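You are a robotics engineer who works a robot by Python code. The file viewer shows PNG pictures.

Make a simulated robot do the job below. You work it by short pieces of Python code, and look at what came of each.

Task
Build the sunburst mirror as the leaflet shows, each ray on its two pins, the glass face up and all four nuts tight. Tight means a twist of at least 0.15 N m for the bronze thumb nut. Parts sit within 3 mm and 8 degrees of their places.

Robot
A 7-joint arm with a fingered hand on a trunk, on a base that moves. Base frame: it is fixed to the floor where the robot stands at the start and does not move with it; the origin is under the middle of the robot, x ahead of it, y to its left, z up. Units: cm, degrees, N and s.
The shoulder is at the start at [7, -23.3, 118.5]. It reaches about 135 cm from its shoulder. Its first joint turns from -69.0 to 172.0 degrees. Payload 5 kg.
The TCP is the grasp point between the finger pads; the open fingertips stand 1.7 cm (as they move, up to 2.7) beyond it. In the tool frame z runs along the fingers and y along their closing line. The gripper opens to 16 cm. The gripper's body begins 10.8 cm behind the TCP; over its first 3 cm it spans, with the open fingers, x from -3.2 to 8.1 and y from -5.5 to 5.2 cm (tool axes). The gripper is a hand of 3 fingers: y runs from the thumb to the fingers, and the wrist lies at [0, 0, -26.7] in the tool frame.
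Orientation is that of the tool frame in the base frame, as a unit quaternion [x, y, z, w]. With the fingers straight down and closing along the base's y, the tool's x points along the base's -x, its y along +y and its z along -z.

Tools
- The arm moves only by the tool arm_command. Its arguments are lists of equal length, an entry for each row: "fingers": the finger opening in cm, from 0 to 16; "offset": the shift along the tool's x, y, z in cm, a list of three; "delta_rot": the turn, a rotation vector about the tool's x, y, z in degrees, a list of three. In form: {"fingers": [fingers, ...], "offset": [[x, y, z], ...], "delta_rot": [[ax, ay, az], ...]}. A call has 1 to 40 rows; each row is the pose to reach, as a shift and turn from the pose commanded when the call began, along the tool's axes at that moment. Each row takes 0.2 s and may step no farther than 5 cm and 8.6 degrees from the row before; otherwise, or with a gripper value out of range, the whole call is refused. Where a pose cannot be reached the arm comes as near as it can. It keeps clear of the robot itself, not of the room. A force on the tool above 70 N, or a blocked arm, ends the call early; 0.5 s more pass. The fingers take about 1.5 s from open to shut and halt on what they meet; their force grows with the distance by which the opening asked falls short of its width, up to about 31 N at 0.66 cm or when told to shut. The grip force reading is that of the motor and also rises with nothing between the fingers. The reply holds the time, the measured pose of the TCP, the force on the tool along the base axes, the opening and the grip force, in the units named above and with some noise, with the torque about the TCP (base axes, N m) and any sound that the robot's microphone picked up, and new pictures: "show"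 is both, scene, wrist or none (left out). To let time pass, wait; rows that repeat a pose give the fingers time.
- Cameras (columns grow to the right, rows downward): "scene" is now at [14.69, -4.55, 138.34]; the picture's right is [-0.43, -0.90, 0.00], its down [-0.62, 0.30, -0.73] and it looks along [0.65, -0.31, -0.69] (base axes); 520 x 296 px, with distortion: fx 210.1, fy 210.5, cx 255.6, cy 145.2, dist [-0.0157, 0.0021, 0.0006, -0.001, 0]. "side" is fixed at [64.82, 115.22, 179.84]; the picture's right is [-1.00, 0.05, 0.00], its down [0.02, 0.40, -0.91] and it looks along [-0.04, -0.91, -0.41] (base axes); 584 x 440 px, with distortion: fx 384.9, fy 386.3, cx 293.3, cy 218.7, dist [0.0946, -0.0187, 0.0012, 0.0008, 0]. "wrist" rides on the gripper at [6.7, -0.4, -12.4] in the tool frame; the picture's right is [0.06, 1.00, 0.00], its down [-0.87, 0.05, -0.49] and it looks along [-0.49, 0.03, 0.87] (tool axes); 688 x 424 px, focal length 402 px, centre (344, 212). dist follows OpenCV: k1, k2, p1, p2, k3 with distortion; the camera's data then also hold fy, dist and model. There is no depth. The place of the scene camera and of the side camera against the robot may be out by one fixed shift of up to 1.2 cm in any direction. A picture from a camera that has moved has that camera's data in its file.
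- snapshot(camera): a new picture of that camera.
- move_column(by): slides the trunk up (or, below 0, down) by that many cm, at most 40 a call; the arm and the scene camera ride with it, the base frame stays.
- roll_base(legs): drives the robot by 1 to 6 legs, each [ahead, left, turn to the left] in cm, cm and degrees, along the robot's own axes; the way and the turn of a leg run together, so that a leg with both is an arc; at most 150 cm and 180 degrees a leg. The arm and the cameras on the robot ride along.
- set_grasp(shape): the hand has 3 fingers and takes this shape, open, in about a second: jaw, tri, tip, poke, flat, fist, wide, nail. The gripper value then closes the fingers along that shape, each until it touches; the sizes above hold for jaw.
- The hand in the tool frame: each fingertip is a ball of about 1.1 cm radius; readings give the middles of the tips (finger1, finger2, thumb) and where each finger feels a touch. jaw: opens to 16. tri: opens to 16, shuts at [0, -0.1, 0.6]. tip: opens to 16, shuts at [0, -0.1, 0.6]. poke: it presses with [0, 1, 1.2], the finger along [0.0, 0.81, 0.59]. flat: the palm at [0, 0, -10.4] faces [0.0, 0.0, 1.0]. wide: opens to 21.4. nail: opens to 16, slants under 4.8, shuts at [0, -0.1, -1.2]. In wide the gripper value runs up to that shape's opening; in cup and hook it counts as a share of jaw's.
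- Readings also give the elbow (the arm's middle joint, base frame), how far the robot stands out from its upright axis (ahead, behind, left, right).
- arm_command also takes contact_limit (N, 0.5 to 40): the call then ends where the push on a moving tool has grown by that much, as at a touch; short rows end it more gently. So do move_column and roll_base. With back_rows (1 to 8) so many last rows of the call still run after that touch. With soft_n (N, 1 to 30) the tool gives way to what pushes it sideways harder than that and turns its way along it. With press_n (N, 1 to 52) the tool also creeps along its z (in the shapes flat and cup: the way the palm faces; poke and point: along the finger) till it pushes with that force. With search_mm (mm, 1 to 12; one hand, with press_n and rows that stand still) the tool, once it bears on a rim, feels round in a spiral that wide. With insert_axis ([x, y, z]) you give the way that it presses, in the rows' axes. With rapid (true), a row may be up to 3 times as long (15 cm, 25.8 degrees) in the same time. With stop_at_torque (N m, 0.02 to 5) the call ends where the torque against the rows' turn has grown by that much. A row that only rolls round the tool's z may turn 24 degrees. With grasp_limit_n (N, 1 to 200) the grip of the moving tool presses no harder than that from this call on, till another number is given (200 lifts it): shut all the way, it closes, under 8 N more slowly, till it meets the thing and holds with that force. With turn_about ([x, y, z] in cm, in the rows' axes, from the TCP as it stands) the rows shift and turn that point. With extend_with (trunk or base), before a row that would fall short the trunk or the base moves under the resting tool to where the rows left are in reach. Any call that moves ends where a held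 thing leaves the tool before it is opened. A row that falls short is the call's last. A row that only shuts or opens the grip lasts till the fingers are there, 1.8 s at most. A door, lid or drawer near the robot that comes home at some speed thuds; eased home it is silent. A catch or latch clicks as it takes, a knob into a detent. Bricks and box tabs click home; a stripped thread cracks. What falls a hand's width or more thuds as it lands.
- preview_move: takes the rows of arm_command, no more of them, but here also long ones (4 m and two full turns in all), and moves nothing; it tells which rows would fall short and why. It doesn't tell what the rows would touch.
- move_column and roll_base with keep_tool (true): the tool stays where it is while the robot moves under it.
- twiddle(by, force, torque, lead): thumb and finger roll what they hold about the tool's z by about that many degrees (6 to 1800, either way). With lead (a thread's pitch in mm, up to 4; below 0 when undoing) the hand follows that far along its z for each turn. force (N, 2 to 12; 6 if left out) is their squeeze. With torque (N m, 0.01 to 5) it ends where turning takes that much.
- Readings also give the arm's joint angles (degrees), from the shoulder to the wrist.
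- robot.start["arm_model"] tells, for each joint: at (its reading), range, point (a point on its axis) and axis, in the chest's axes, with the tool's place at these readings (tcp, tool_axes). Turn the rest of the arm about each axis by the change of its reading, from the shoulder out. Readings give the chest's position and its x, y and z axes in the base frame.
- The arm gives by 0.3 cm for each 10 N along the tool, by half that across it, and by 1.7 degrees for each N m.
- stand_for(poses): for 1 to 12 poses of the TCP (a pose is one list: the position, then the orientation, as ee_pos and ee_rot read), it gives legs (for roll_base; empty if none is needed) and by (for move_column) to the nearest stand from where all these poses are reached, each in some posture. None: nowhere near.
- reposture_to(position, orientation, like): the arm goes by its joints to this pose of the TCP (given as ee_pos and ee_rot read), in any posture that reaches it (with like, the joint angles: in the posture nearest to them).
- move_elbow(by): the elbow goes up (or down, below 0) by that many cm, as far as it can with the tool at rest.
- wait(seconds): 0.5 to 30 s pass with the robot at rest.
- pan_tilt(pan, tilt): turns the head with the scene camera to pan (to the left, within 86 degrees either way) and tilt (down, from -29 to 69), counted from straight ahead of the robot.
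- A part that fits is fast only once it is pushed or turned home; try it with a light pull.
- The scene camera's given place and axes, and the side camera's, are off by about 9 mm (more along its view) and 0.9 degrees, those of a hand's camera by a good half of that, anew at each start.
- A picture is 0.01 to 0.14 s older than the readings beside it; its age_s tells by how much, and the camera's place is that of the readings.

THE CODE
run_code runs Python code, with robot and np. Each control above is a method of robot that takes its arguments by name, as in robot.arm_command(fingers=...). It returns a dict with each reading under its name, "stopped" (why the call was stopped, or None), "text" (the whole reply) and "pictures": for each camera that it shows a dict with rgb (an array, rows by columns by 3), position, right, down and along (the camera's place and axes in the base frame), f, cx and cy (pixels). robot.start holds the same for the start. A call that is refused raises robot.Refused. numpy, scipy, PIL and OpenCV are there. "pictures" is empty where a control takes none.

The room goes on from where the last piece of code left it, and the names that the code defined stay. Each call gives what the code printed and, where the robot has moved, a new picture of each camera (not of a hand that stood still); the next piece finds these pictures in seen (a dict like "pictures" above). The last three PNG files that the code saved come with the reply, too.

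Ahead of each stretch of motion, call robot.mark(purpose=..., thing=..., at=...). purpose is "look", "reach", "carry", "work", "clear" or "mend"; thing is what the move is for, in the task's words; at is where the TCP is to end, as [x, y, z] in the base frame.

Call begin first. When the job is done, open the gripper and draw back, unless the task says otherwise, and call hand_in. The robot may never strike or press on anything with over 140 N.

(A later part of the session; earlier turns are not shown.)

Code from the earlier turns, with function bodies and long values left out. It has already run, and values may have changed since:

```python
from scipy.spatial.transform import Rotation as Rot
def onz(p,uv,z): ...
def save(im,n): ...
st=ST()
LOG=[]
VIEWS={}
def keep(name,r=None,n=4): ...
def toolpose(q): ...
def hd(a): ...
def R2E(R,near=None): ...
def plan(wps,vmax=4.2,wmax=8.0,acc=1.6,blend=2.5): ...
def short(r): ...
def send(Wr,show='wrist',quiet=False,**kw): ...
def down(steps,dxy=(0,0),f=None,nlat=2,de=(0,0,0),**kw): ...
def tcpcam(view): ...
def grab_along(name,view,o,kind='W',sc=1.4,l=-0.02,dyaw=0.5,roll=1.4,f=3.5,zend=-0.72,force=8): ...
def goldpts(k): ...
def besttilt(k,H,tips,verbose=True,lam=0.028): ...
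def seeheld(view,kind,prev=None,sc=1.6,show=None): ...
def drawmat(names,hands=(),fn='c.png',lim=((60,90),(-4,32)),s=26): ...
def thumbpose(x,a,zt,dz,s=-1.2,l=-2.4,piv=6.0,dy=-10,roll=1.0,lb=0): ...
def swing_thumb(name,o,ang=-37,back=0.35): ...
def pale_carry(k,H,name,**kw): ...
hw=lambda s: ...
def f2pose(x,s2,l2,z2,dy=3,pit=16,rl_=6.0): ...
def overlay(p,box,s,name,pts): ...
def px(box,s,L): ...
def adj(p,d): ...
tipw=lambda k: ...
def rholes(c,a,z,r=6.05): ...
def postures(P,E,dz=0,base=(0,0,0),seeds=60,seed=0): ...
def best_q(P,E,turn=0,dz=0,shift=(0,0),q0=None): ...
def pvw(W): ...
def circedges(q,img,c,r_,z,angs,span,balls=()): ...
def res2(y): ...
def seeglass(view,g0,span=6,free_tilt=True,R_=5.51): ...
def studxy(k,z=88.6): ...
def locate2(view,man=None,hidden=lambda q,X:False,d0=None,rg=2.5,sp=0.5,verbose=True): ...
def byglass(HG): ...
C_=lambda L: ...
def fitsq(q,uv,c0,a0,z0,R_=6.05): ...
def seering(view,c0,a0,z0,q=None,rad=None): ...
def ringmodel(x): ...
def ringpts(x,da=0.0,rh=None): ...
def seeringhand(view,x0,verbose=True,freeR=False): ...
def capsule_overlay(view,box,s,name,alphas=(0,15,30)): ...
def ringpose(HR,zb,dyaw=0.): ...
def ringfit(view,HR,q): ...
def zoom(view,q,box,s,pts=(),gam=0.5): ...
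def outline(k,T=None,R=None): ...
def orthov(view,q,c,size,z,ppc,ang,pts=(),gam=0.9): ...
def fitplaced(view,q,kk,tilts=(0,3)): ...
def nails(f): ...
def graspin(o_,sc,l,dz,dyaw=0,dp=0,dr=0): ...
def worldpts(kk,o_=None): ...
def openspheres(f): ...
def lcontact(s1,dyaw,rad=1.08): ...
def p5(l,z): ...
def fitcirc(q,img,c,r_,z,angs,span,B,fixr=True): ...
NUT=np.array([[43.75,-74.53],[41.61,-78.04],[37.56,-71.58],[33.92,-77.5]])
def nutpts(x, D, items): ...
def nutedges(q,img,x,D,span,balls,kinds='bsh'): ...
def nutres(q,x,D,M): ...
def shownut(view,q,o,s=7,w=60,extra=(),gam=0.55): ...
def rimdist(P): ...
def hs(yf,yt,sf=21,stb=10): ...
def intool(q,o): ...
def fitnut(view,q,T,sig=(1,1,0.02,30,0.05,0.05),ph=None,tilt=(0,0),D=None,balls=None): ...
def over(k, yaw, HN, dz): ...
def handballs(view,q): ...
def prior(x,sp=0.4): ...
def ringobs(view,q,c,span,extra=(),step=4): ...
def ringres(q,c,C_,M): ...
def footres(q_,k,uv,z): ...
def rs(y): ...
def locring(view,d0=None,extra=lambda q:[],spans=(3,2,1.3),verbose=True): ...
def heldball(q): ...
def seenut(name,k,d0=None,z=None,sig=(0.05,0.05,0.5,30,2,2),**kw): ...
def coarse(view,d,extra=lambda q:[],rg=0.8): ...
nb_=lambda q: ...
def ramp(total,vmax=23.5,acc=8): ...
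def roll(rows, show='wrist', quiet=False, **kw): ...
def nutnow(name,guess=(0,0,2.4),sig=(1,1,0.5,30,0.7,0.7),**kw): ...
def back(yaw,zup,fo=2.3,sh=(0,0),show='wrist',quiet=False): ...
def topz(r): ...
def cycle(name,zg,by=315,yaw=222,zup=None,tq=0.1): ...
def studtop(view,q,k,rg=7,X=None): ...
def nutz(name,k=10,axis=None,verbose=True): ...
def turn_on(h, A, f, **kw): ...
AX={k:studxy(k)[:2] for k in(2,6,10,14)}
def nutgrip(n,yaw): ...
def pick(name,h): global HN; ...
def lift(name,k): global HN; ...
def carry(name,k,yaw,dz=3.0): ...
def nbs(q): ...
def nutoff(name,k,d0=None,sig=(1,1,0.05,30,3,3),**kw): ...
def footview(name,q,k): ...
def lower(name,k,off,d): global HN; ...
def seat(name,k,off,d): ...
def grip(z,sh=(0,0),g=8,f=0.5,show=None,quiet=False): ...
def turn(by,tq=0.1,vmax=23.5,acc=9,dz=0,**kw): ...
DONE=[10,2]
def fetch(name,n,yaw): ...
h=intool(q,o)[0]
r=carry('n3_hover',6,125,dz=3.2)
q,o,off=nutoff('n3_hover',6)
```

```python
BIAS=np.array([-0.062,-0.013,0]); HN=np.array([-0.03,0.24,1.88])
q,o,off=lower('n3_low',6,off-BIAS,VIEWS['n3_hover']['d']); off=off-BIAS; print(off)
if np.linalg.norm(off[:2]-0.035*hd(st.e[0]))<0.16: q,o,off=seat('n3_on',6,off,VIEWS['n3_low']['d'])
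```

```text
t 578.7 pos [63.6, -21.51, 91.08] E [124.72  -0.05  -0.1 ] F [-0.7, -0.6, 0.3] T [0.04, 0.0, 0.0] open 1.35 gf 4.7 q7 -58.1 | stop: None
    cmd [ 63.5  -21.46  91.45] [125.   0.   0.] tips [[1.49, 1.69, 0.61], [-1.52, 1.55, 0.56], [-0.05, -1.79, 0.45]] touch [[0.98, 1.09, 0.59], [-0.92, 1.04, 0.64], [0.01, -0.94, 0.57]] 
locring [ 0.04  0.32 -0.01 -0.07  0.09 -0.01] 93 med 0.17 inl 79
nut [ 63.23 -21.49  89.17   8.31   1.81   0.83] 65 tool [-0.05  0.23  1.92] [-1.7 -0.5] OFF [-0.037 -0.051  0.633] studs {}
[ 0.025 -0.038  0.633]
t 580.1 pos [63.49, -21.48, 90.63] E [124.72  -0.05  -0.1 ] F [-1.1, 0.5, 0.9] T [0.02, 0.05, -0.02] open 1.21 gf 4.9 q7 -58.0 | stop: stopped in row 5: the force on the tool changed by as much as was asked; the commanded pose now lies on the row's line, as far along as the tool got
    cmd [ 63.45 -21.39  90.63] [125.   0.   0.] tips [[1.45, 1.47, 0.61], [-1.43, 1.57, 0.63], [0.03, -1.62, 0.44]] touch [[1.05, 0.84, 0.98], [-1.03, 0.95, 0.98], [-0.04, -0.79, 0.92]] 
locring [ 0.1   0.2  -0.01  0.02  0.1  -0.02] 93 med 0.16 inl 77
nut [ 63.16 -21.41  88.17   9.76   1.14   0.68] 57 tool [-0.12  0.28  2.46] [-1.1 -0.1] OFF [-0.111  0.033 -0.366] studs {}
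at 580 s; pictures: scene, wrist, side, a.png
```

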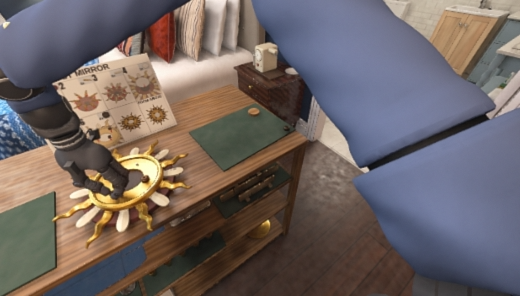

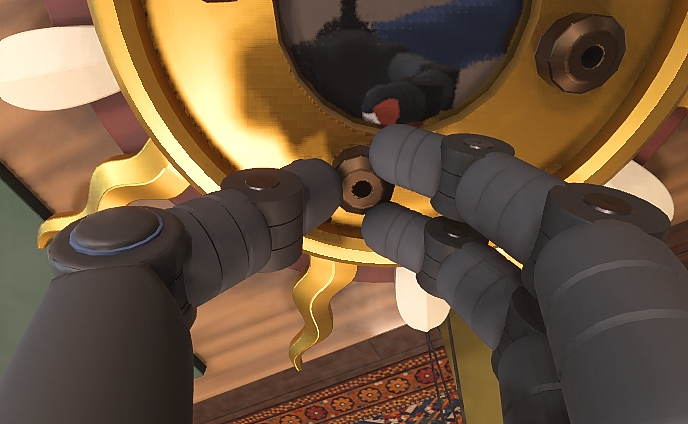

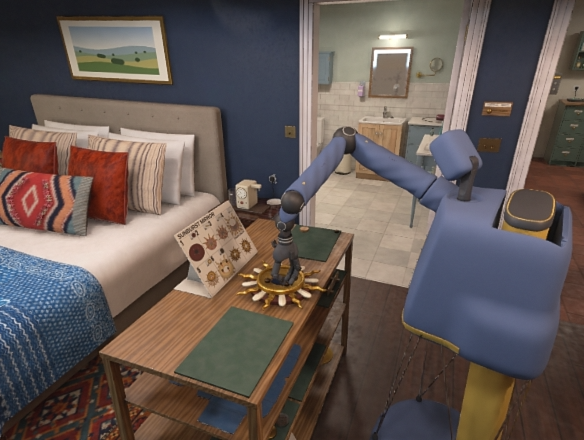

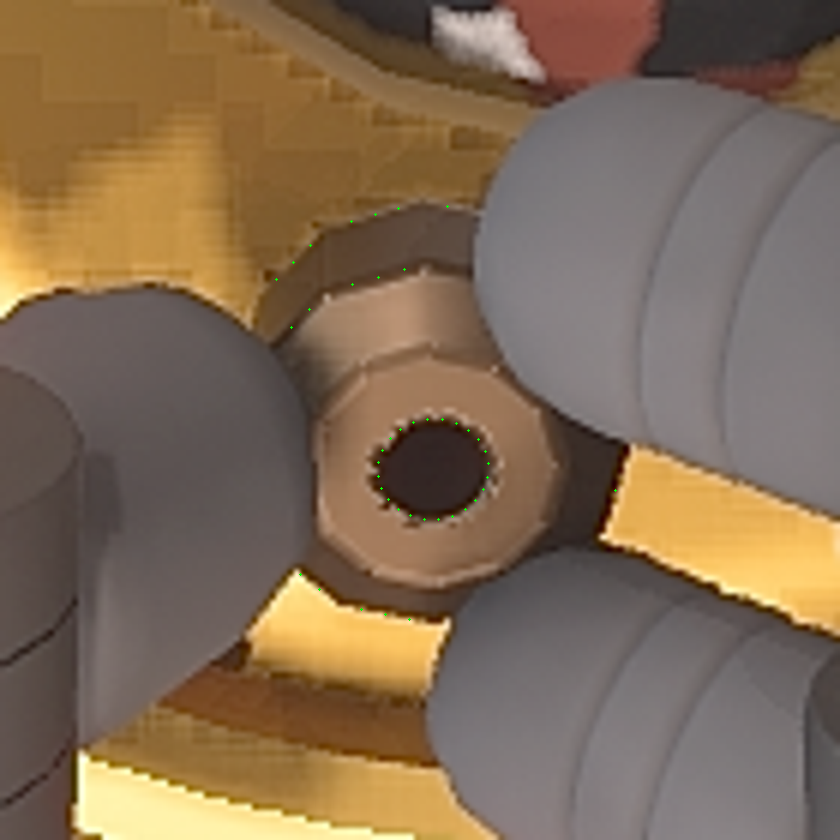

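```python
print(st.p,st.e,st.f,st.last['t'],DONE)
A=ramp(200,23,9)
try:
    t=robot.preview_move(fingers=[0]*len(A),offset=[[0,0,0]]*len(A),delta_rot=[[0,0,float(a)] for a in A],turn_about=[-0.05,0.26,0]); print(t['text'][:300])
except Exception as e: print('ERR',e)
```

```text
[ 63.453 -21.39   90.63 ] [125.   0.   0.] 0.0 580.1 [10, 2]
every row is in reach
fingertips at the last pose, as now bent (base frame): [[64.1, -19.7, 90.0], [64.9, -22.6, 90.0], [61.5, -21.9, 90.2]]
at 580 s; pictures: scene, wrist, side
```

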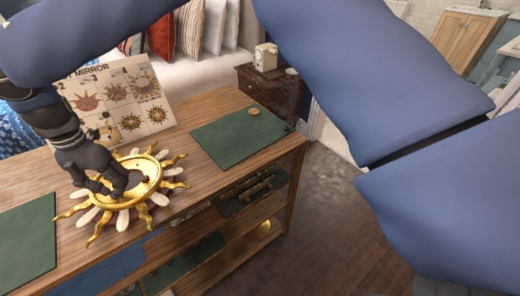

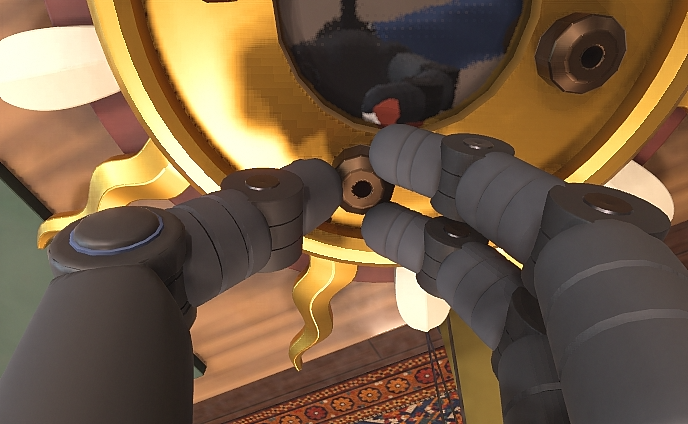

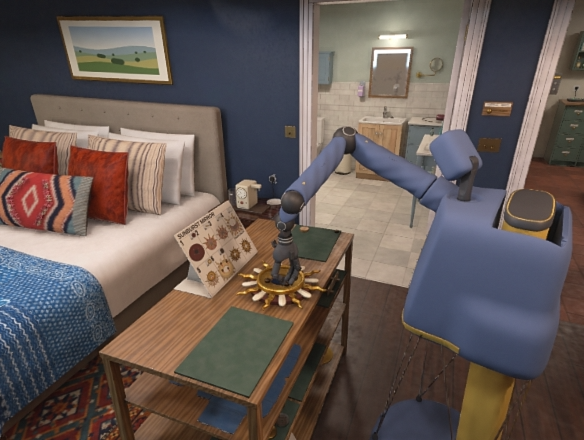

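```python
def spin(by,h,f=None,dz=0,vmax=23,acc=9,A=None,show='wrist',quiet=False,**kw):
    f=st.f if f is None else f; A=ramp(by,vmax,acc) if A is None else np.array(A,float); c=st.R.apply([h[0],h[1],0]); s=np.array([0,0,dz]); pre=[0.] if dz else []
    ang=pre+list(A); a=dict(fingers=[float(f)]*len(ang),offset=[list(map(float,st.R.inv().apply(s)))]*len(ang),delta_rot=[[0.,0.,float(x)] for x in ang],turn_about=[float(h[0]),float(h[1]),0.])
    if show: a['show']=show
    r=robot.arm_command(**a,**kw); st.last=r; LOG.append(r); y0=st.e[0]; done=ang[-1]
    if r['stopped']: done=y0-R2E(Rot.from_quat(r['ee_rot']),y0-ang[-1]/2)[0]
    st.R=st.R*Rot.from_euler('z',done,degrees=True); st.e=R2E(st.R,y0-done); st.p=st.p+s+c-st.R.apply([h[0],h[1],0]); st.f=f
    if not quiet: short(r); print('    turned %.0f'%done,'mean',r.get('mean force'))
    return r
robot.mark(purpose='work',thing='bronze thumb nut',at=list(studxy(6,90.4)))
ph=o['x'][3]; y0=st.e[0]
try: r=spin(180,[-0.04,0.26],dz=-0.2,stop_at_torque=0.1)
except robot.Refused as e:
    print('refused',e); r=spin(150,[-0.04,0.26],dz=-0.2,vmax=8.4,acc=4.2,stop_at_torque=0.1)
keep('n3_s1'); q,o,h=nutnow('n3_s1',(0,0.25,2.3)); print('  top edge %.2f'%topz(r),'slip mod 30: %.1f'%((o['x'][3]-ph+(y0-st.e[0])+15)%30-15)); AX[6]=AX[6]+BIAS[:2]*0.5; nutz('n3_s1',6)
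```

```text
t 582.8 pos [63.05, -21.58, 90.65] E [-55.28   0.05  -0.15] F [-0.7, 0.1, 6.1] T [-0.03, -0.03, 0.03] open 1.12 gf 4.7 q7 120.4 | stop: None
    cmd [ 62.98 -21.62  90.43] [-55.   0.   0.] tips [[1.56, 1.3, 0.59], [-1.48, 1.36, 0.53], [0.03, -1.62, 0.44]] touch [[0.92, 0.96, 1.13], [-1.11, 0.86, 1.03], [0.09, -1.0, 1.1]] 
    turned 180 mean None
nut [ 63.3  -21.64  87.99  20.4   -0.25   0.19] 55 38 tool [-0.196  0.175  2.663]
  top edge 89.56 slip mod 30: 10.6
   n3_s1 d [ 0.11  0.1   0.03  0.05  0.06 -0.03] gap by ray 0.57 by size 0.31 nut xy [ 63.33 -21.54] studs {14: array([ 0.  , -0.03])}
at 583 s; pictures: scene, wrist, side
```

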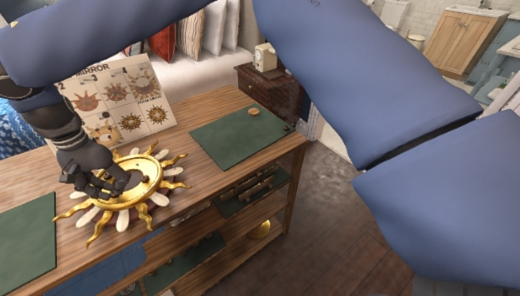

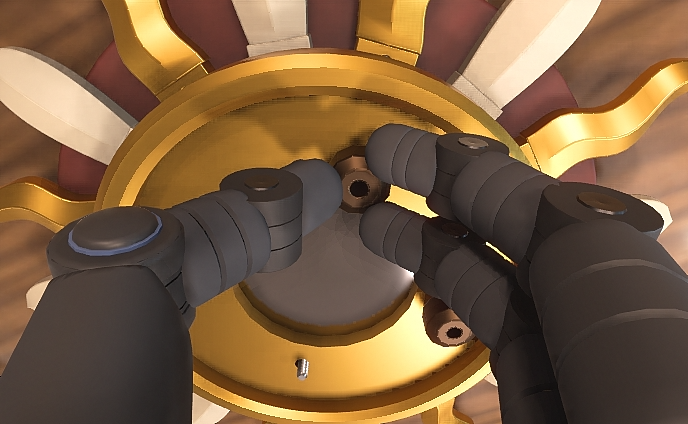

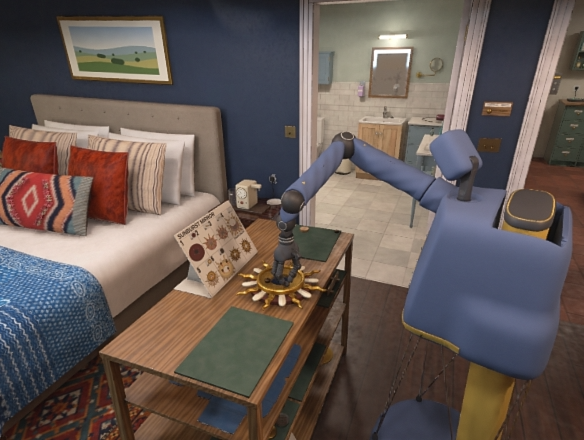

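```python
v=VIEWS['n3_up']; q=tcpcam(v); E_=onz(q,[(610,20),(565,168),(487,400),(400,10)],84.87); print(E_.round(1),np.degrees(np.arctan2(*(E_[2]-E_[0])[1::-1])))
oo=fitnut(v,q,[*NUT[3],84.87],sig=(1,1,0.05,30,0.5,0.5),balls=handballs(v,q)); print(oo['x'].round(2),oo['sc']); ed=(E_[2]-E_[0])[:2]; ed/=np.linalg.norm(ed); print('to edge',np.cross(ed,oo['x'][:2]-E_[0,:2]),'to end',(oo['x'][:2]-E_[0,:2])@ed)
NUT[3]=0.5*(NUT[3]+oo['x'][:2]+[0.1,0.1]); DONE=[10,2,6]
yaw=np.degrees(np.arctan2(ed[1],ed[0]))-90; print(yaw,NUT[3])
q,o=fetch('n4_a',3,round(yaw))
```

```text
[[ 31.2 -79.9  84.9]
 [ 33.1 -74.5  84.9]
 [ 38.8 -59.9  84.9]
 [ 38.3 -82.7  84.9]] 69.09891685302074
[ 34.03 -77.33  84.76 -11.25   0.43   0.18] 99
to edge -1.7383915093684184 to end 3.468724004626964
-20.90108314697926 [ 34.103 -77.323]
21
preview: every row is in reach
t 588.2 pos [33.79, -77.36, 89.13] E [-21.2   -0.03   0.47] F [0.2, -0.2, 0.5] T [-0.02, 0.05, 0.01] open 3.41 gf 0.1 q7 33.7 | stop: None
    cmd [ 34.03 -77.51  89.2 ] [-21.    0.    0.7] tips [[1.52, 2.82, 0.74], [-1.38, 2.79, 0.6], [0.06, -2.86, 0.47]] touch None 
[ 34.13 -77.39  84.86 -11.95   0.01  -0.04] 103 (array([-0.321,  0.058,  4.27 ]), array([-0.008, -0.443]))
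at 588 s; pictures: scene, wrist, side, a.png
```

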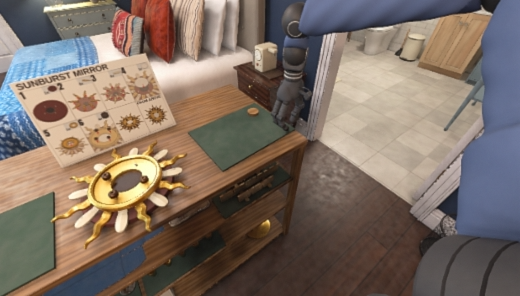

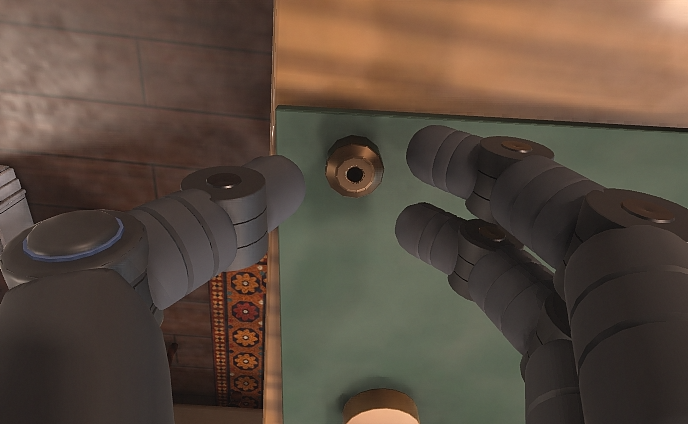

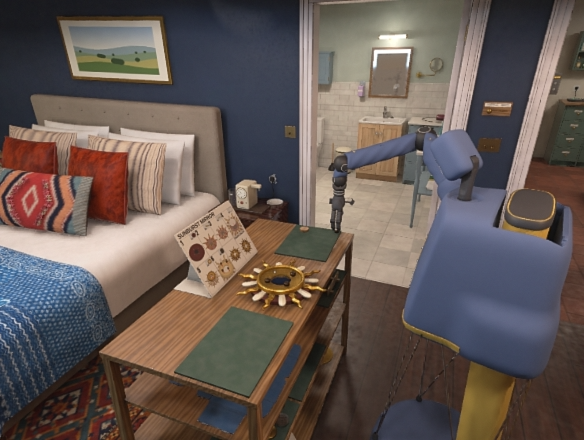

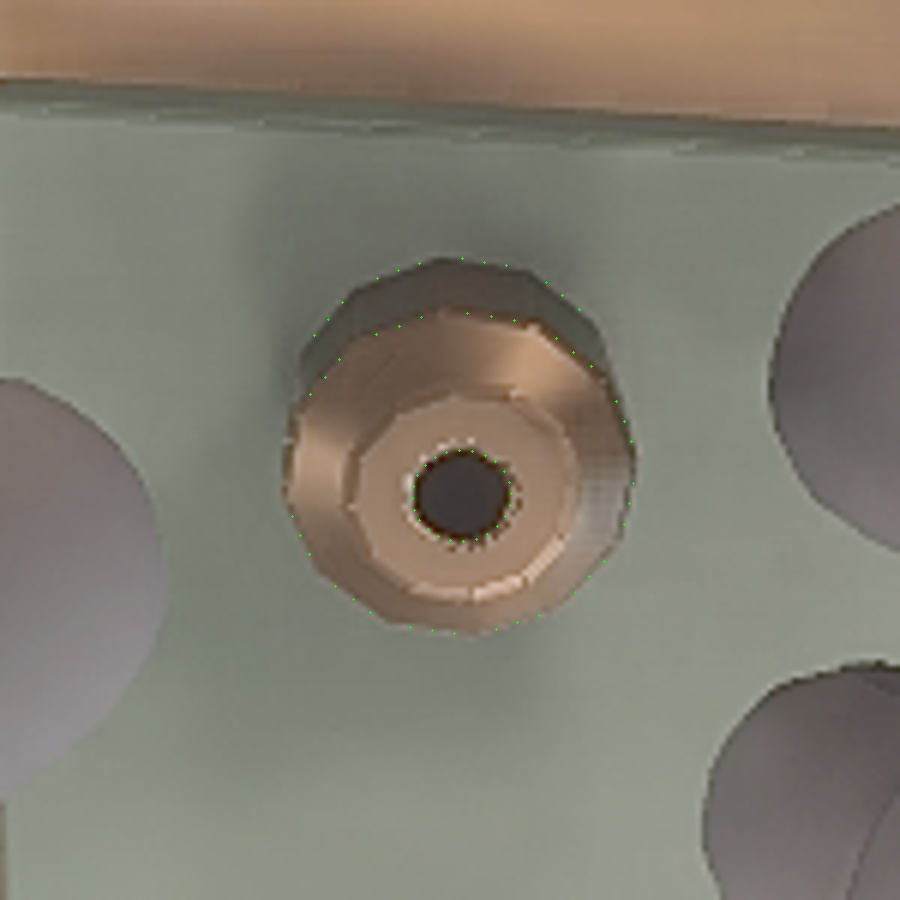

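```python
h=intool(q,o)[0]; r=down([0.4,0.7,0.55,0.25],dxy=st.R.apply([h[0]*0.7,h[1]-0.2,0])[:2]); v=keep('n4_b'); q=tcpcam(v); P,R=toolpose(q)
o=fitnut(v,q,P+R.apply([0,0.2,2.4]),sig=(1,1,0.2,30,0.5,0.5),balls=handballs(v,q)); h=intool(q,o)[0]; print(o['x'].round(2),o['sc'],h)
if abs(h[0])<0.2 and abs(h[1]-0.15)<0.3:
    D_=h[2]-1.9; r=down([D_*0.6,D_*0.4],dxy=st.R.apply([h[0]*0.7,(h[1]-0.2)*0.5,0])[:2],show=None)
    r=send([[*st.p,*st.e,st.f],[*st.p,*st.e,0]],press_n=3,grasp_limit_n=5,show=None)
    v=keep('n4_shut'); q=tcpcam(v); P,R=toolpose(q); o=fitnut(v,q,P+R.apply([0,0.25,1.86]),sig=(1,1,0.2,30,3,3)); print(o['x'].round(2),o['sc'],intool(q,o)); save(shownut(v,q,o,6,65),'a.png')
```

```text
t 589.6 pos [33.93, -77.62, 87.3] E [-21.2   -0.03   0.47] F [0.2, 0.2, -1.3] T [-0.01, 0.02, -0.05] open 3.41 gf 0.1 q7 33.7 | stop: None
    cmd [ 34.19 -77.72  87.3 ] [-21.    0.    0.7] tips [[1.52, 2.82, 0.74], [-1.38, 2.79, 0.6], [0.06, -2.86, 0.47]] touch None 
[ 34.1  -77.47  84.88 -12.36   0.11  -0.22] 94 [-0.1    0.18   2.417]
t 590.4 pos [34.01, -77.7, 86.89] E [-21.2   -0.03   0.47] F [-0.2, -1.0, 0.8] T [-0.02, 0.02, 0.01] open 3.41 gf 0.1 q7 33.7 | stop: None
    cmd [ 34.25 -77.76  86.78] [-21.    0.    0.7] tips [[1.52, 2.82, 0.74], [-1.38, 2.79, 0.6], [0.06, -2.86, 0.47]] touch None 
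t 592.3 pos [34.02, -77.61, 86.72] E [-21.2   -0.05   0.36] F [-0.6, -0.8, 3.0] T [-0.04, -0.01, 0.0] open 1.3 gf 4.7 q7 33.8 | stop: None
    cmd [ 34.25 -77.76  86.72] [-21.    0.    0.7] tips [[1.53, 1.59, 0.78], [-1.52, 1.56, 0.62], [-0.06, -1.91, 0.5]] touch [[0.98, 1.11, 0.85], [-0.94, 1.04, 0.59], [0.04, -1.36, 0.79]] 
[ 34.16 -77.45  84.82  18.5    0.41  -0.37] 73 (array([-0.072,  0.189,  1.903]), array([-0.15 ,  0.158]))
at 592 s; pictures: scene, wrist, side, a.png
```

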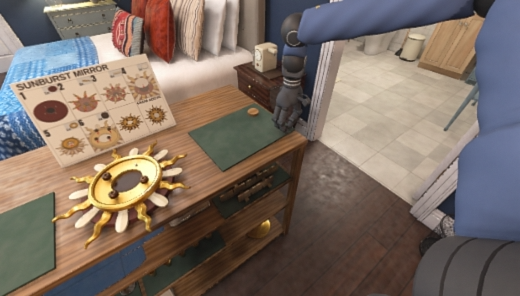

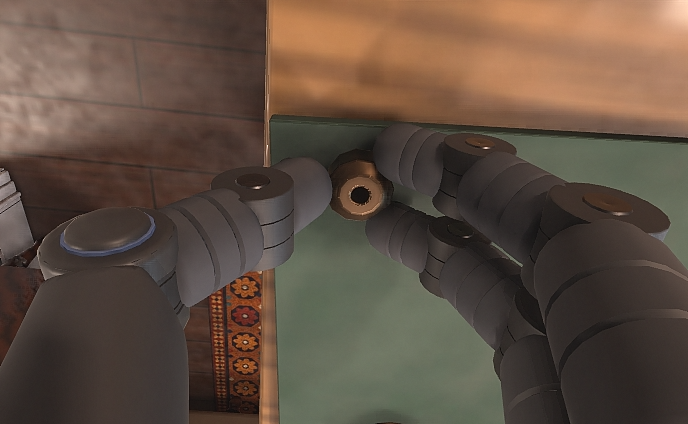

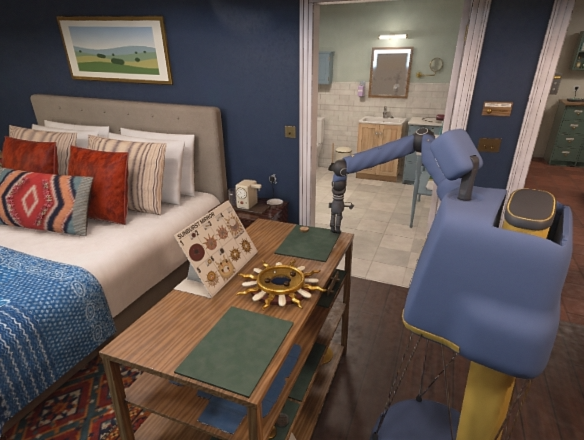

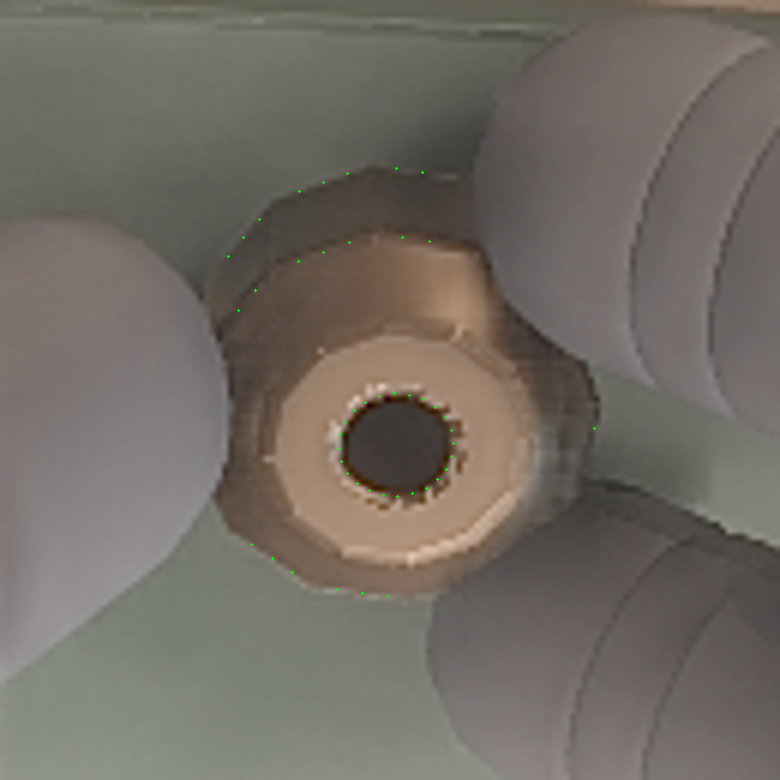

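```python
r=lift('n4',14); T_=r.get('touch')
if T_ and all(t is not None and t[2]<0.8 for t in T_) and abs(HN[2]-1.87)<0.17:
    HN[2]=0.5*(HN[2]+1.87)
    r=carry('n4_hover',14,125,dz=3.5); q,o,off=nutoff('n4_hover',14); footview('n4_hover',q,14)
```

```text
t 593.3 pos [33.92, -77.5, 88.46] E [-21.2   -0.03   0.47] F [0.7, 0.3, 0.7] T [0.02, -0.03, -0.01] open 1.3 gf 4.8 q7 33.5 | stop: None
    cmd [ 34.25 -77.76  88.72] [-21.    0.    0.7] tips [[1.53, 1.59, 0.78], [-1.52, 1.56, 0.62], [0.0, -1.87, 0.41]] touch [[0.84, 1.01, 0.72], [-0.87, 1.01, 0.63], [0.02, -0.87, 0.57]] 
[ 34.08 -77.38  86.55  17.64  -2.23  -1.22] 74 47 (array([-0.107,  0.153,  1.916]), array([-1.919, -2.111]))
24
preview: every row is in reach
t 598.6 pos [68.33, -32.67, 93.85] E [124.82   0.1   -0.05] F [-0.4, -0.3, -1.0] T [0.01, -0.04, -0.01] open 1.29 gf 4.4 q7 -67.9 | stop: None
    cmd [ 68.49 -32.44  93.93] [125.   0.   0.] tips [[1.5, 1.57, 0.68], [-1.52, 1.56, 0.62], [0.01, -1.93, 0.51]] touch [[0.98, 1.0, 0.62], [-0.91, 0.89, 0.63], [-0.05, -0.97, 0.49]] 
locring [-0.21  0.01 -0.06  0.03  0.36 -0.09] 186 med 0.17 inl 160
nut [ 68.16 -32.41  91.79  13.67  -1.5   -0.57] 67 tool [-0.08  0.19  1.96] [1.3 0.3] OFF [-0.148  0.033  3.246] studs {}
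(np.int64(332), np.int64(121), np.int64(376), np.int64(165))
at 599 s; pictures: scene, wrist, side, a.png
```

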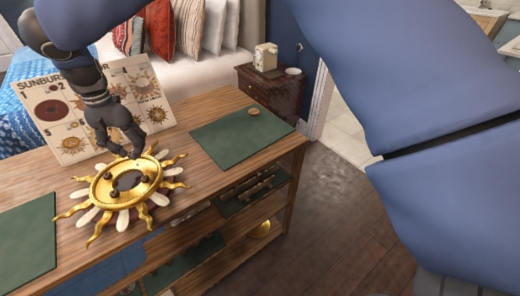

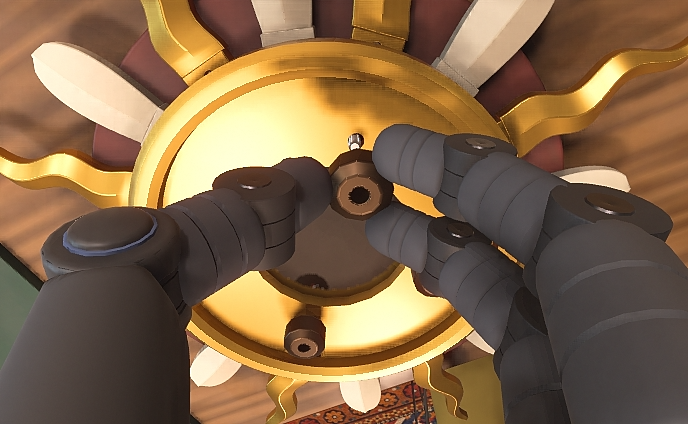

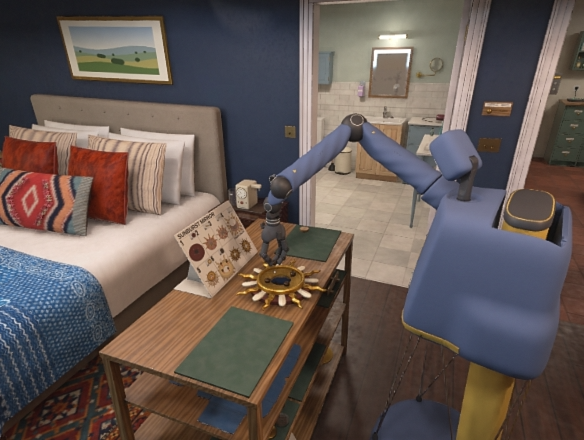

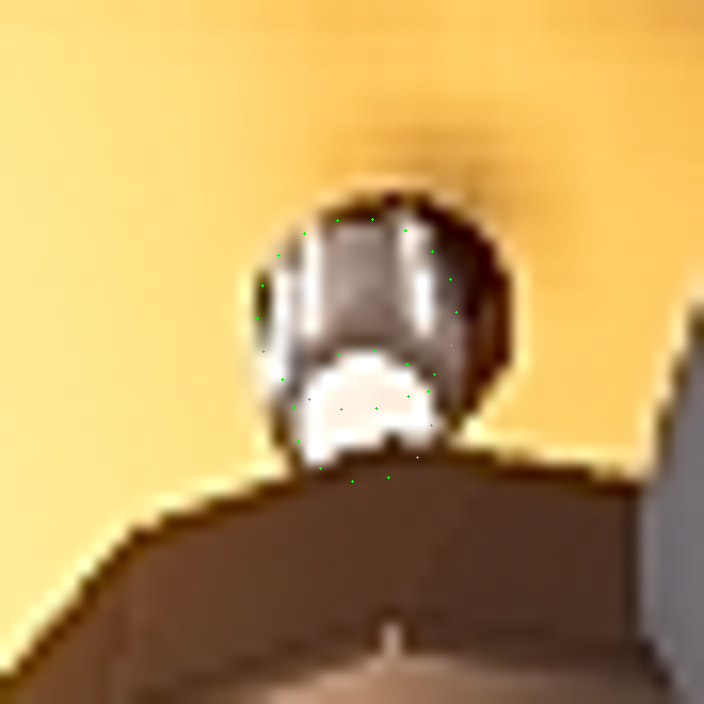

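```python
HN=np.array([-0.08,0.19,1.93]); BIAS=np.array([-0.015,-0.01,0])
q,o,off=lower('n4_low',14,off-BIAS,VIEWS['n4_hover']['d']); off=off-BIAS; print(off)
if np.linalg.norm(off[:2]-0.035*hd(st.e[0]))<0.16: q,o,off=seat('n4_on',14,off,VIEWS['n4_low']['d'])
```

```text
t 599.8 pos [68.51, -32.48, 90.99] E [124.82   0.05  -0.15] F [0.7, 1.0, -1.1] T [0.0, 0.04, 0.0] open 1.24 gf 3.0 q7 -67.8 | stop: None
    cmd [ 68.61 -32.45  91.29] [125.   0.   0.] tips [[1.5, 1.57, 0.68], [-1.52, 1.56, 0.62], [0.01, -1.93, 0.51]] touch [[0.9, 1.07, 0.63], [-0.99, 1.03, 0.68], [-0.02, -0.94, 0.6]] 
locring [-0.26  0.32 -0.03  0.05  0.15 -0.02] 171 med 0.24 inl 139
nut [ 68.27 -32.43  88.99  12.4   -0.62  -0.67] 65 tool [-0.1   0.2   1.99] [ 0.8 -0.5] OFF [-0.04   0.014  0.45 ] studs {}
[-0.025  0.024  0.45 ]
t 601.7 pos [68.69, -32.47, 90.3] E [124.82   0.05  -0.15] F [-1.1, 0.8, -1.2] T [0.04, 0.0, -0.02] open 1.31 gf 3.8 q7 -67.7 | stop: None
    cmd [ 68.61 -32.45  90.47] [125.   0.   0.] tips [[1.51, 1.51, 0.57], [-1.52, 1.56, 0.62], [0.03, -1.78, 0.36]] touch [[0.89, 0.9, 0.59], [-1.0, 1.08, 0.58], [0.0, -0.93, 0.56]] 
locring [-0.22 -0.06  0.02 -0.18  0.13 -0.08] 143 med 0.16 inl 126
nut [ 68.25 -32.32  88.2   12.86   3.81  -1.07] 64 tool [-0.22  0.18  1.99] [-2.8 -3. ] OFF [-0.056  0.121 -0.34 ] studs {}
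at 602 s; pictures: scene, wrist, side, a.png
```

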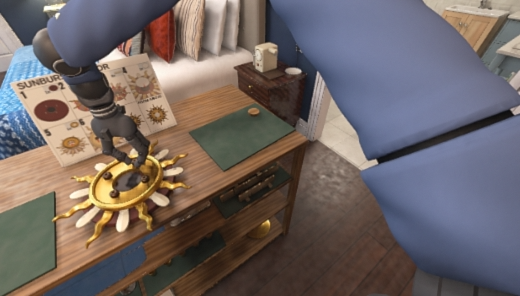

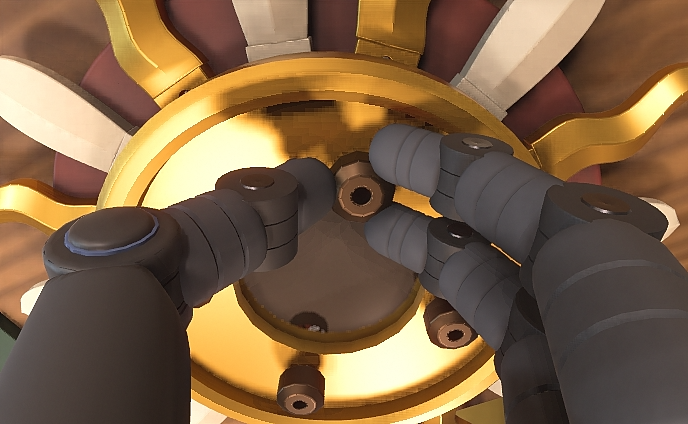

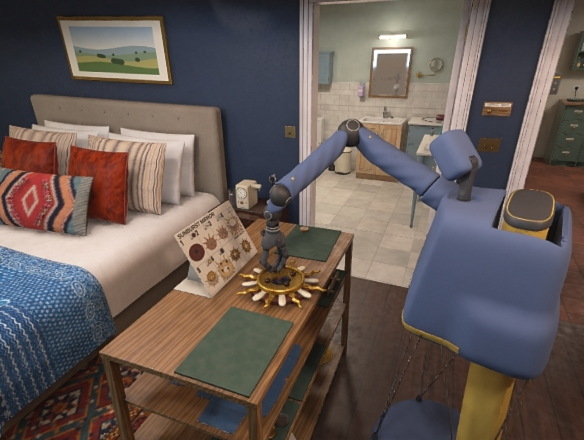

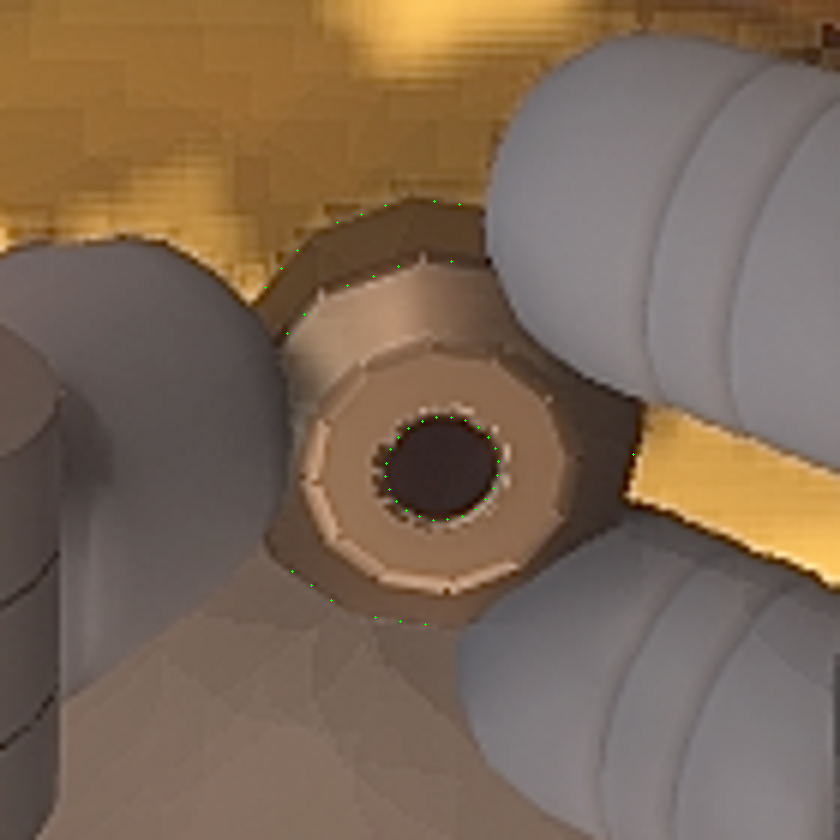

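```python
robot.mark(purpose='work',thing='bronze thumb nut',at=list(studxy(14,90.4)))
ph=o['x'][3]; y0=st.e[0]
r=spin(200,[-0.12,0.2],stop_at_torque=0.1)
keep('n4_s1'); q,o,h=nutnow('n4_s1',(0,0.25,2.3),sig=(1,1,0.5,30,5,5)); print('  top edge %.2f'%topz(r),'slip mod 30: %.1f'%((o['x'][3]-ph+(y0-st.e[0])+15)%30-15)); nutz('n4_s1',14)
```

```text
t 604.5 pos [68.14, -32.38, 90.16] E [-75.21  -0.32  -0.04] F [1.2, -1.8, 0.6] T [-0.03, 0.0, -0.01] open 1.2 gf 5.1 q7 127.2 | stop: None
    cmd [ 68.16 -32.4   90.47] [-75.   0.   0.] tips [[1.52, 1.43, 0.68], [-1.52, 1.56, 0.62], [0.02, -1.8, 0.49]] touch [[0.94, 0.93, 0.73], [-0.99, 1.07, 0.59], [0.0, -0.92, 0.46]] 
    turned 200 mean None
nut [ 68.33 -32.67  88.09  -8.97  -6.74   2.67] 65 41 tool [-0.319  0.114  2.075]
  top edge 89.57 slip mod 30: -1.8
   n4_s1 d [-0.21 -0.1  -0.   -0.06  0.16  0.1 ] gap by ray 0.75 by size 0.66 nut xy [ 68.33 -32.49] studs {}
at 604 s; pictures: scene, wrist, side
```

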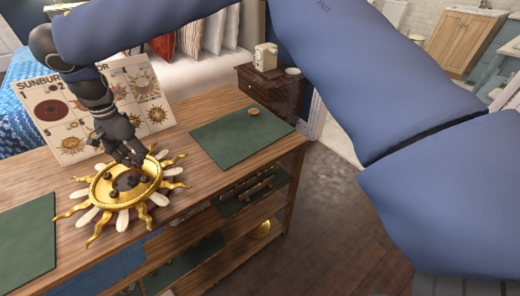

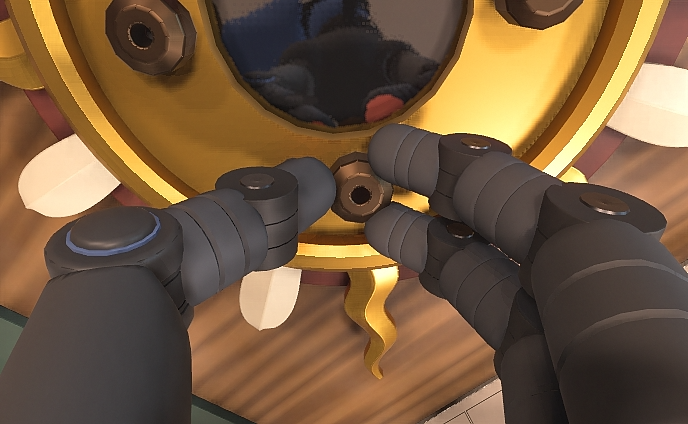

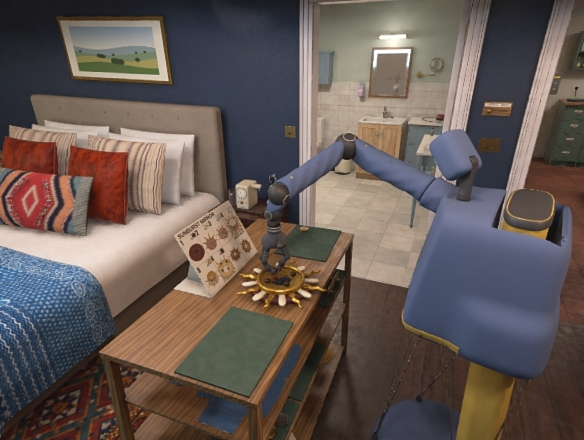

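```python
r=roll([(np.array([0,0,0.15]),0,2.3)]); keep('n4_rel'); q,o,h=nutnow('n4_rel',(-0.2,0.1,2.2),sig=(1,1,0.5,30,8,8)); nutz('n4_rel',14); save(shownut(VIEWS['n4_rel'],q,o,6,65,gam=0.7),'a.png')
```

```text
t 605.2 pos [68.05, -32.39, 90.4] E [-75.14  -0.23  -0.11] F [0.2, 0.3, -0.1] T [0.01, 0.02, -0.04] open 1.58 gf 0.0 q7 127.0 | stop: None
    cmd [ 68.16 -32.4   90.62] [-75.   0.   0.] tips [[1.41, 1.68, 0.62], [-1.51, 1.89, 0.61], [0.07, -2.16, 0.56]] touch None 
    mean None q [111.8, 6.8, -111.3, 94.0, -70.3, 19.9, 127.0]
nut [ 68.22 -32.67  88.11  -7.02  -0.14   0.77] 77 51 tool [-0.303  0.102  2.29 ]
   n4_rel d [-0.18 -0.14  0.    0.05  0.19 -0.04] gap by ray 0.60 by size 0.53 nut xy [ 68.3  -32.49] studs {}
at 605 s; pictures: scene, wrist, side, a.png
```

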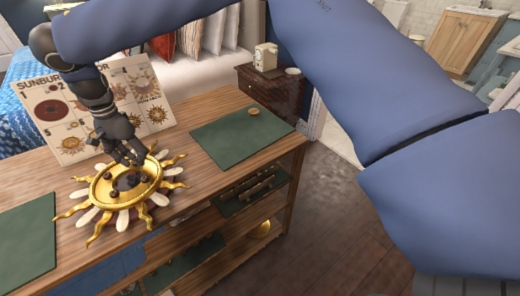

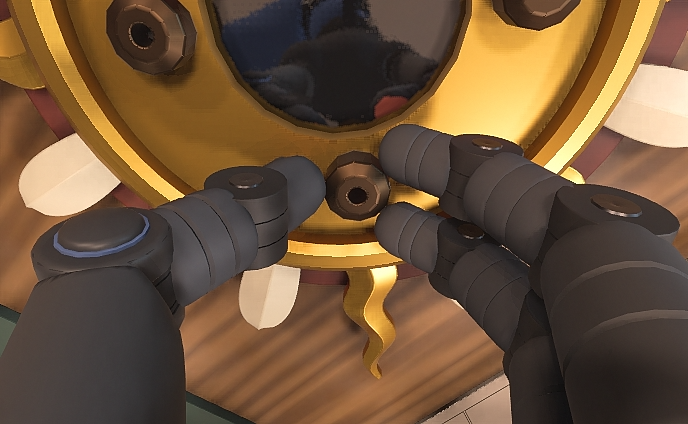

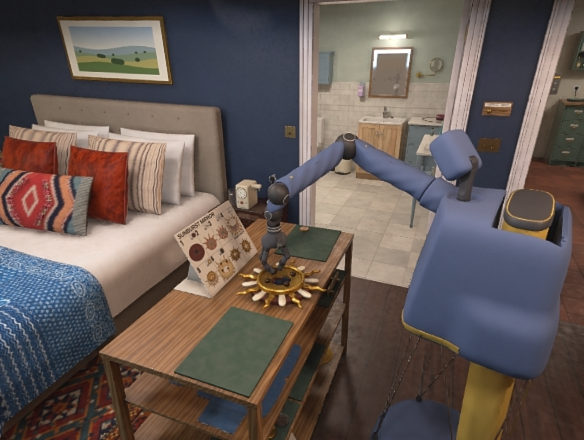

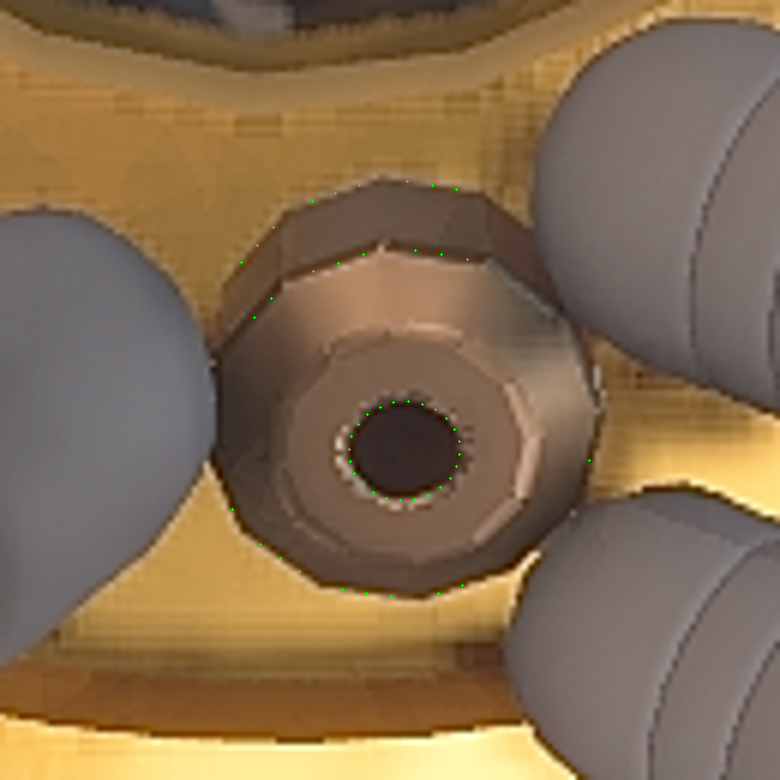

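```python
DONE=[10,2,6,14]
robot.mark(purpose='reach',thing='bronze thumb nut',at=list(studxy(14,89.0)))
c=st.R.apply([-0.28,0.1,0]); s=c+[0,0,93.3-st.p[2]]
A=ramp(-(215-st.e[0]),23.5,9)
rows=[(s*0.25,0,2.8),(s*0.65,-3,3.5),(s,-10,4.5)]+[(s,a-10,4.5) for a in ramp(-(215-st.e[0])+10,23.5,12)]
r=roll(rows,show=None)
r=robot.set_grasp(shape='nail'); st.last=r; st.f=16
r=send([[*st.p,*st.e,3.2]],show=None,grasp_limit_n=8)
r=down([0.6,1.0,0.9,0.4]); keep('t14_a'); q,o,h=nutnow('t14_a',(0,0,2.2)); nutz('t14_a',14)
```

```text
t 609.1 pos [68.41, -32.45, 93.2] E [215.02   0.07   0.14] F [-0.5, -0.8, 0.1] T [-0.01, 0.01, -0.02] open 4.45 gf 0.1 q7 -143.7 | stop: None
    cmd [ 68.32 -32.65  93.3 ] [215.   0.  -0.] tips [[1.49, 3.26, 0.61], [-1.47, 3.32, 0.64], [0.01, -3.36, 0.53]] touch None 
    mean None q [135.3, -8.2, -144.6, 98.2, -24.4, 36.9, -143.7]
t 612.9 pos [68.42, -32.46, 93.18] E [214.91  -0.03   0.11] F [-0.5, 0.1, 0.0] T [0.0, -0.01, -0.04] open 3.34 gf 0.1 q7 -143.5 | stop: None
    cmd [ 68.32 -32.65  93.3 ] [215.   0.  -0.] tips [[1.54, 2.69, -1.17], [-1.5, 2.73, -1.22], [-0.03, -2.86, -1.31]] touch None 
t 614.1 pos [68.3, -32.76, 90.3] E [214.66   0.     0.  ] F [-0.8, 0.1, 0.1] T [0.0, -0.03, 0.02] open 3.33 gf 0.0 q7 -147.2 | stop: None
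    cmd [ 68.32 -32.65  90.4 ] [215.   0.  -0.] tips [[1.54, 2.69, -1.17], [-1.5, 2.73, -1.22], [0.03, -2.87, -1.34]] touch None 
nut [ 68.26 -32.58  88.24  -6.36   0.19  -0.31] 98 75 tool [ 0.069 -0.165  2.06 ]
   t14_a d [-0.01 -0.23 -0.01 -0.08  0.09 -0.09] gap by ray 0.66 by size 0.47 nut xy [ 68.23 -32.5 ] studs {}
at 614 s; pictures: scene, wrist, side
```

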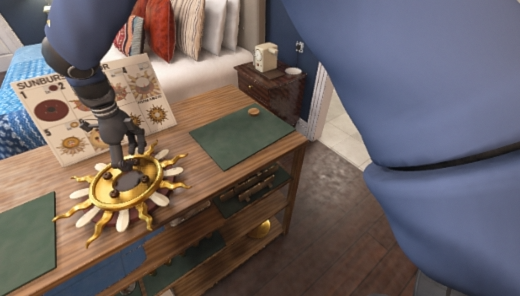

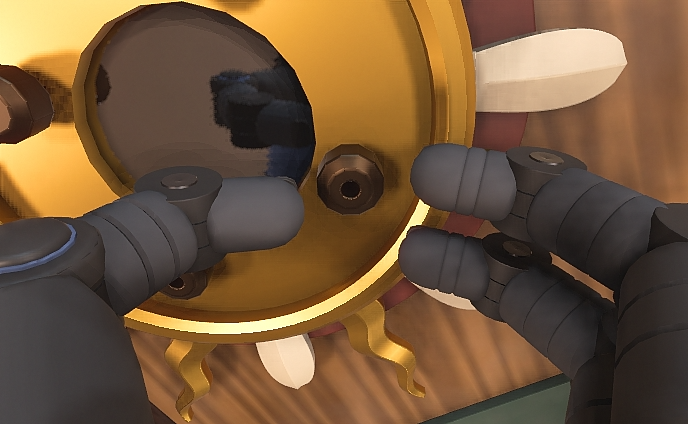

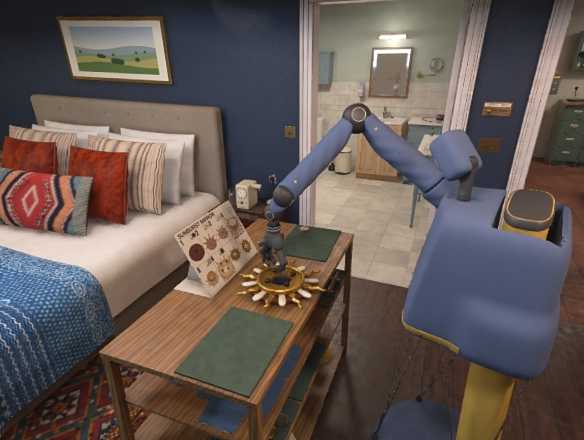

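```python
def nail_down(h,zt=0.71,f=0.7,g=8,fo=2.6):
    D_=h[2]-zt; sh=st.R.apply([h[0]*0.8,h[1]*0.9,0]); rows=[(sh+[0,0,-D_*a],0,fo) for a in((0.35,0.8,1) if D_>0.7 else (1,))]+[(sh+[0,0,-D_],0,f)]*2
    return roll(rows,grasp_limit_n=g)
r=nail_down(h); keep('t14_g'); q,o,h=nutnow('t14_g',(0,0,0.75),sig=(1,1,0.3,30,5,5)); save(shownut(VIEWS['t14_g'],q,o,6,70,gam=0.6),'a.png')
```

```text
t 616.2 pos [68.37, -32.46, 88.89] E [214.66  -0.03   0.11] F [-1.4, 0.7, 1.4] T [-0.03, 0.0, -0.02] open 1.42 gf 6.2 q7 -148.9 | stop: None
    cmd [ 68.28 -32.49  89.05] [215.   0.  -0.] tips [[1.48, 1.5, -1.19], [-1.5, 1.85, -1.2], [-0.09, -2.0, -1.47]] touch [[0.9, 0.77, -0.38], [-0.96, 1.03, -0.23], [-0.23, -1.12, -0.67]] 
    mean [-0.5, 0.55, 0.98] q [127.9, -4.2, -137.8, 97.5, -36.1, 31.5, -148.9]
nut [ 68.22 -32.65  88.11  -6.2    0.88   0.42] 72 48 tool [-0.232  0.066  0.782]
at 616 s; pictures: scene, wrist, side, a.png
```

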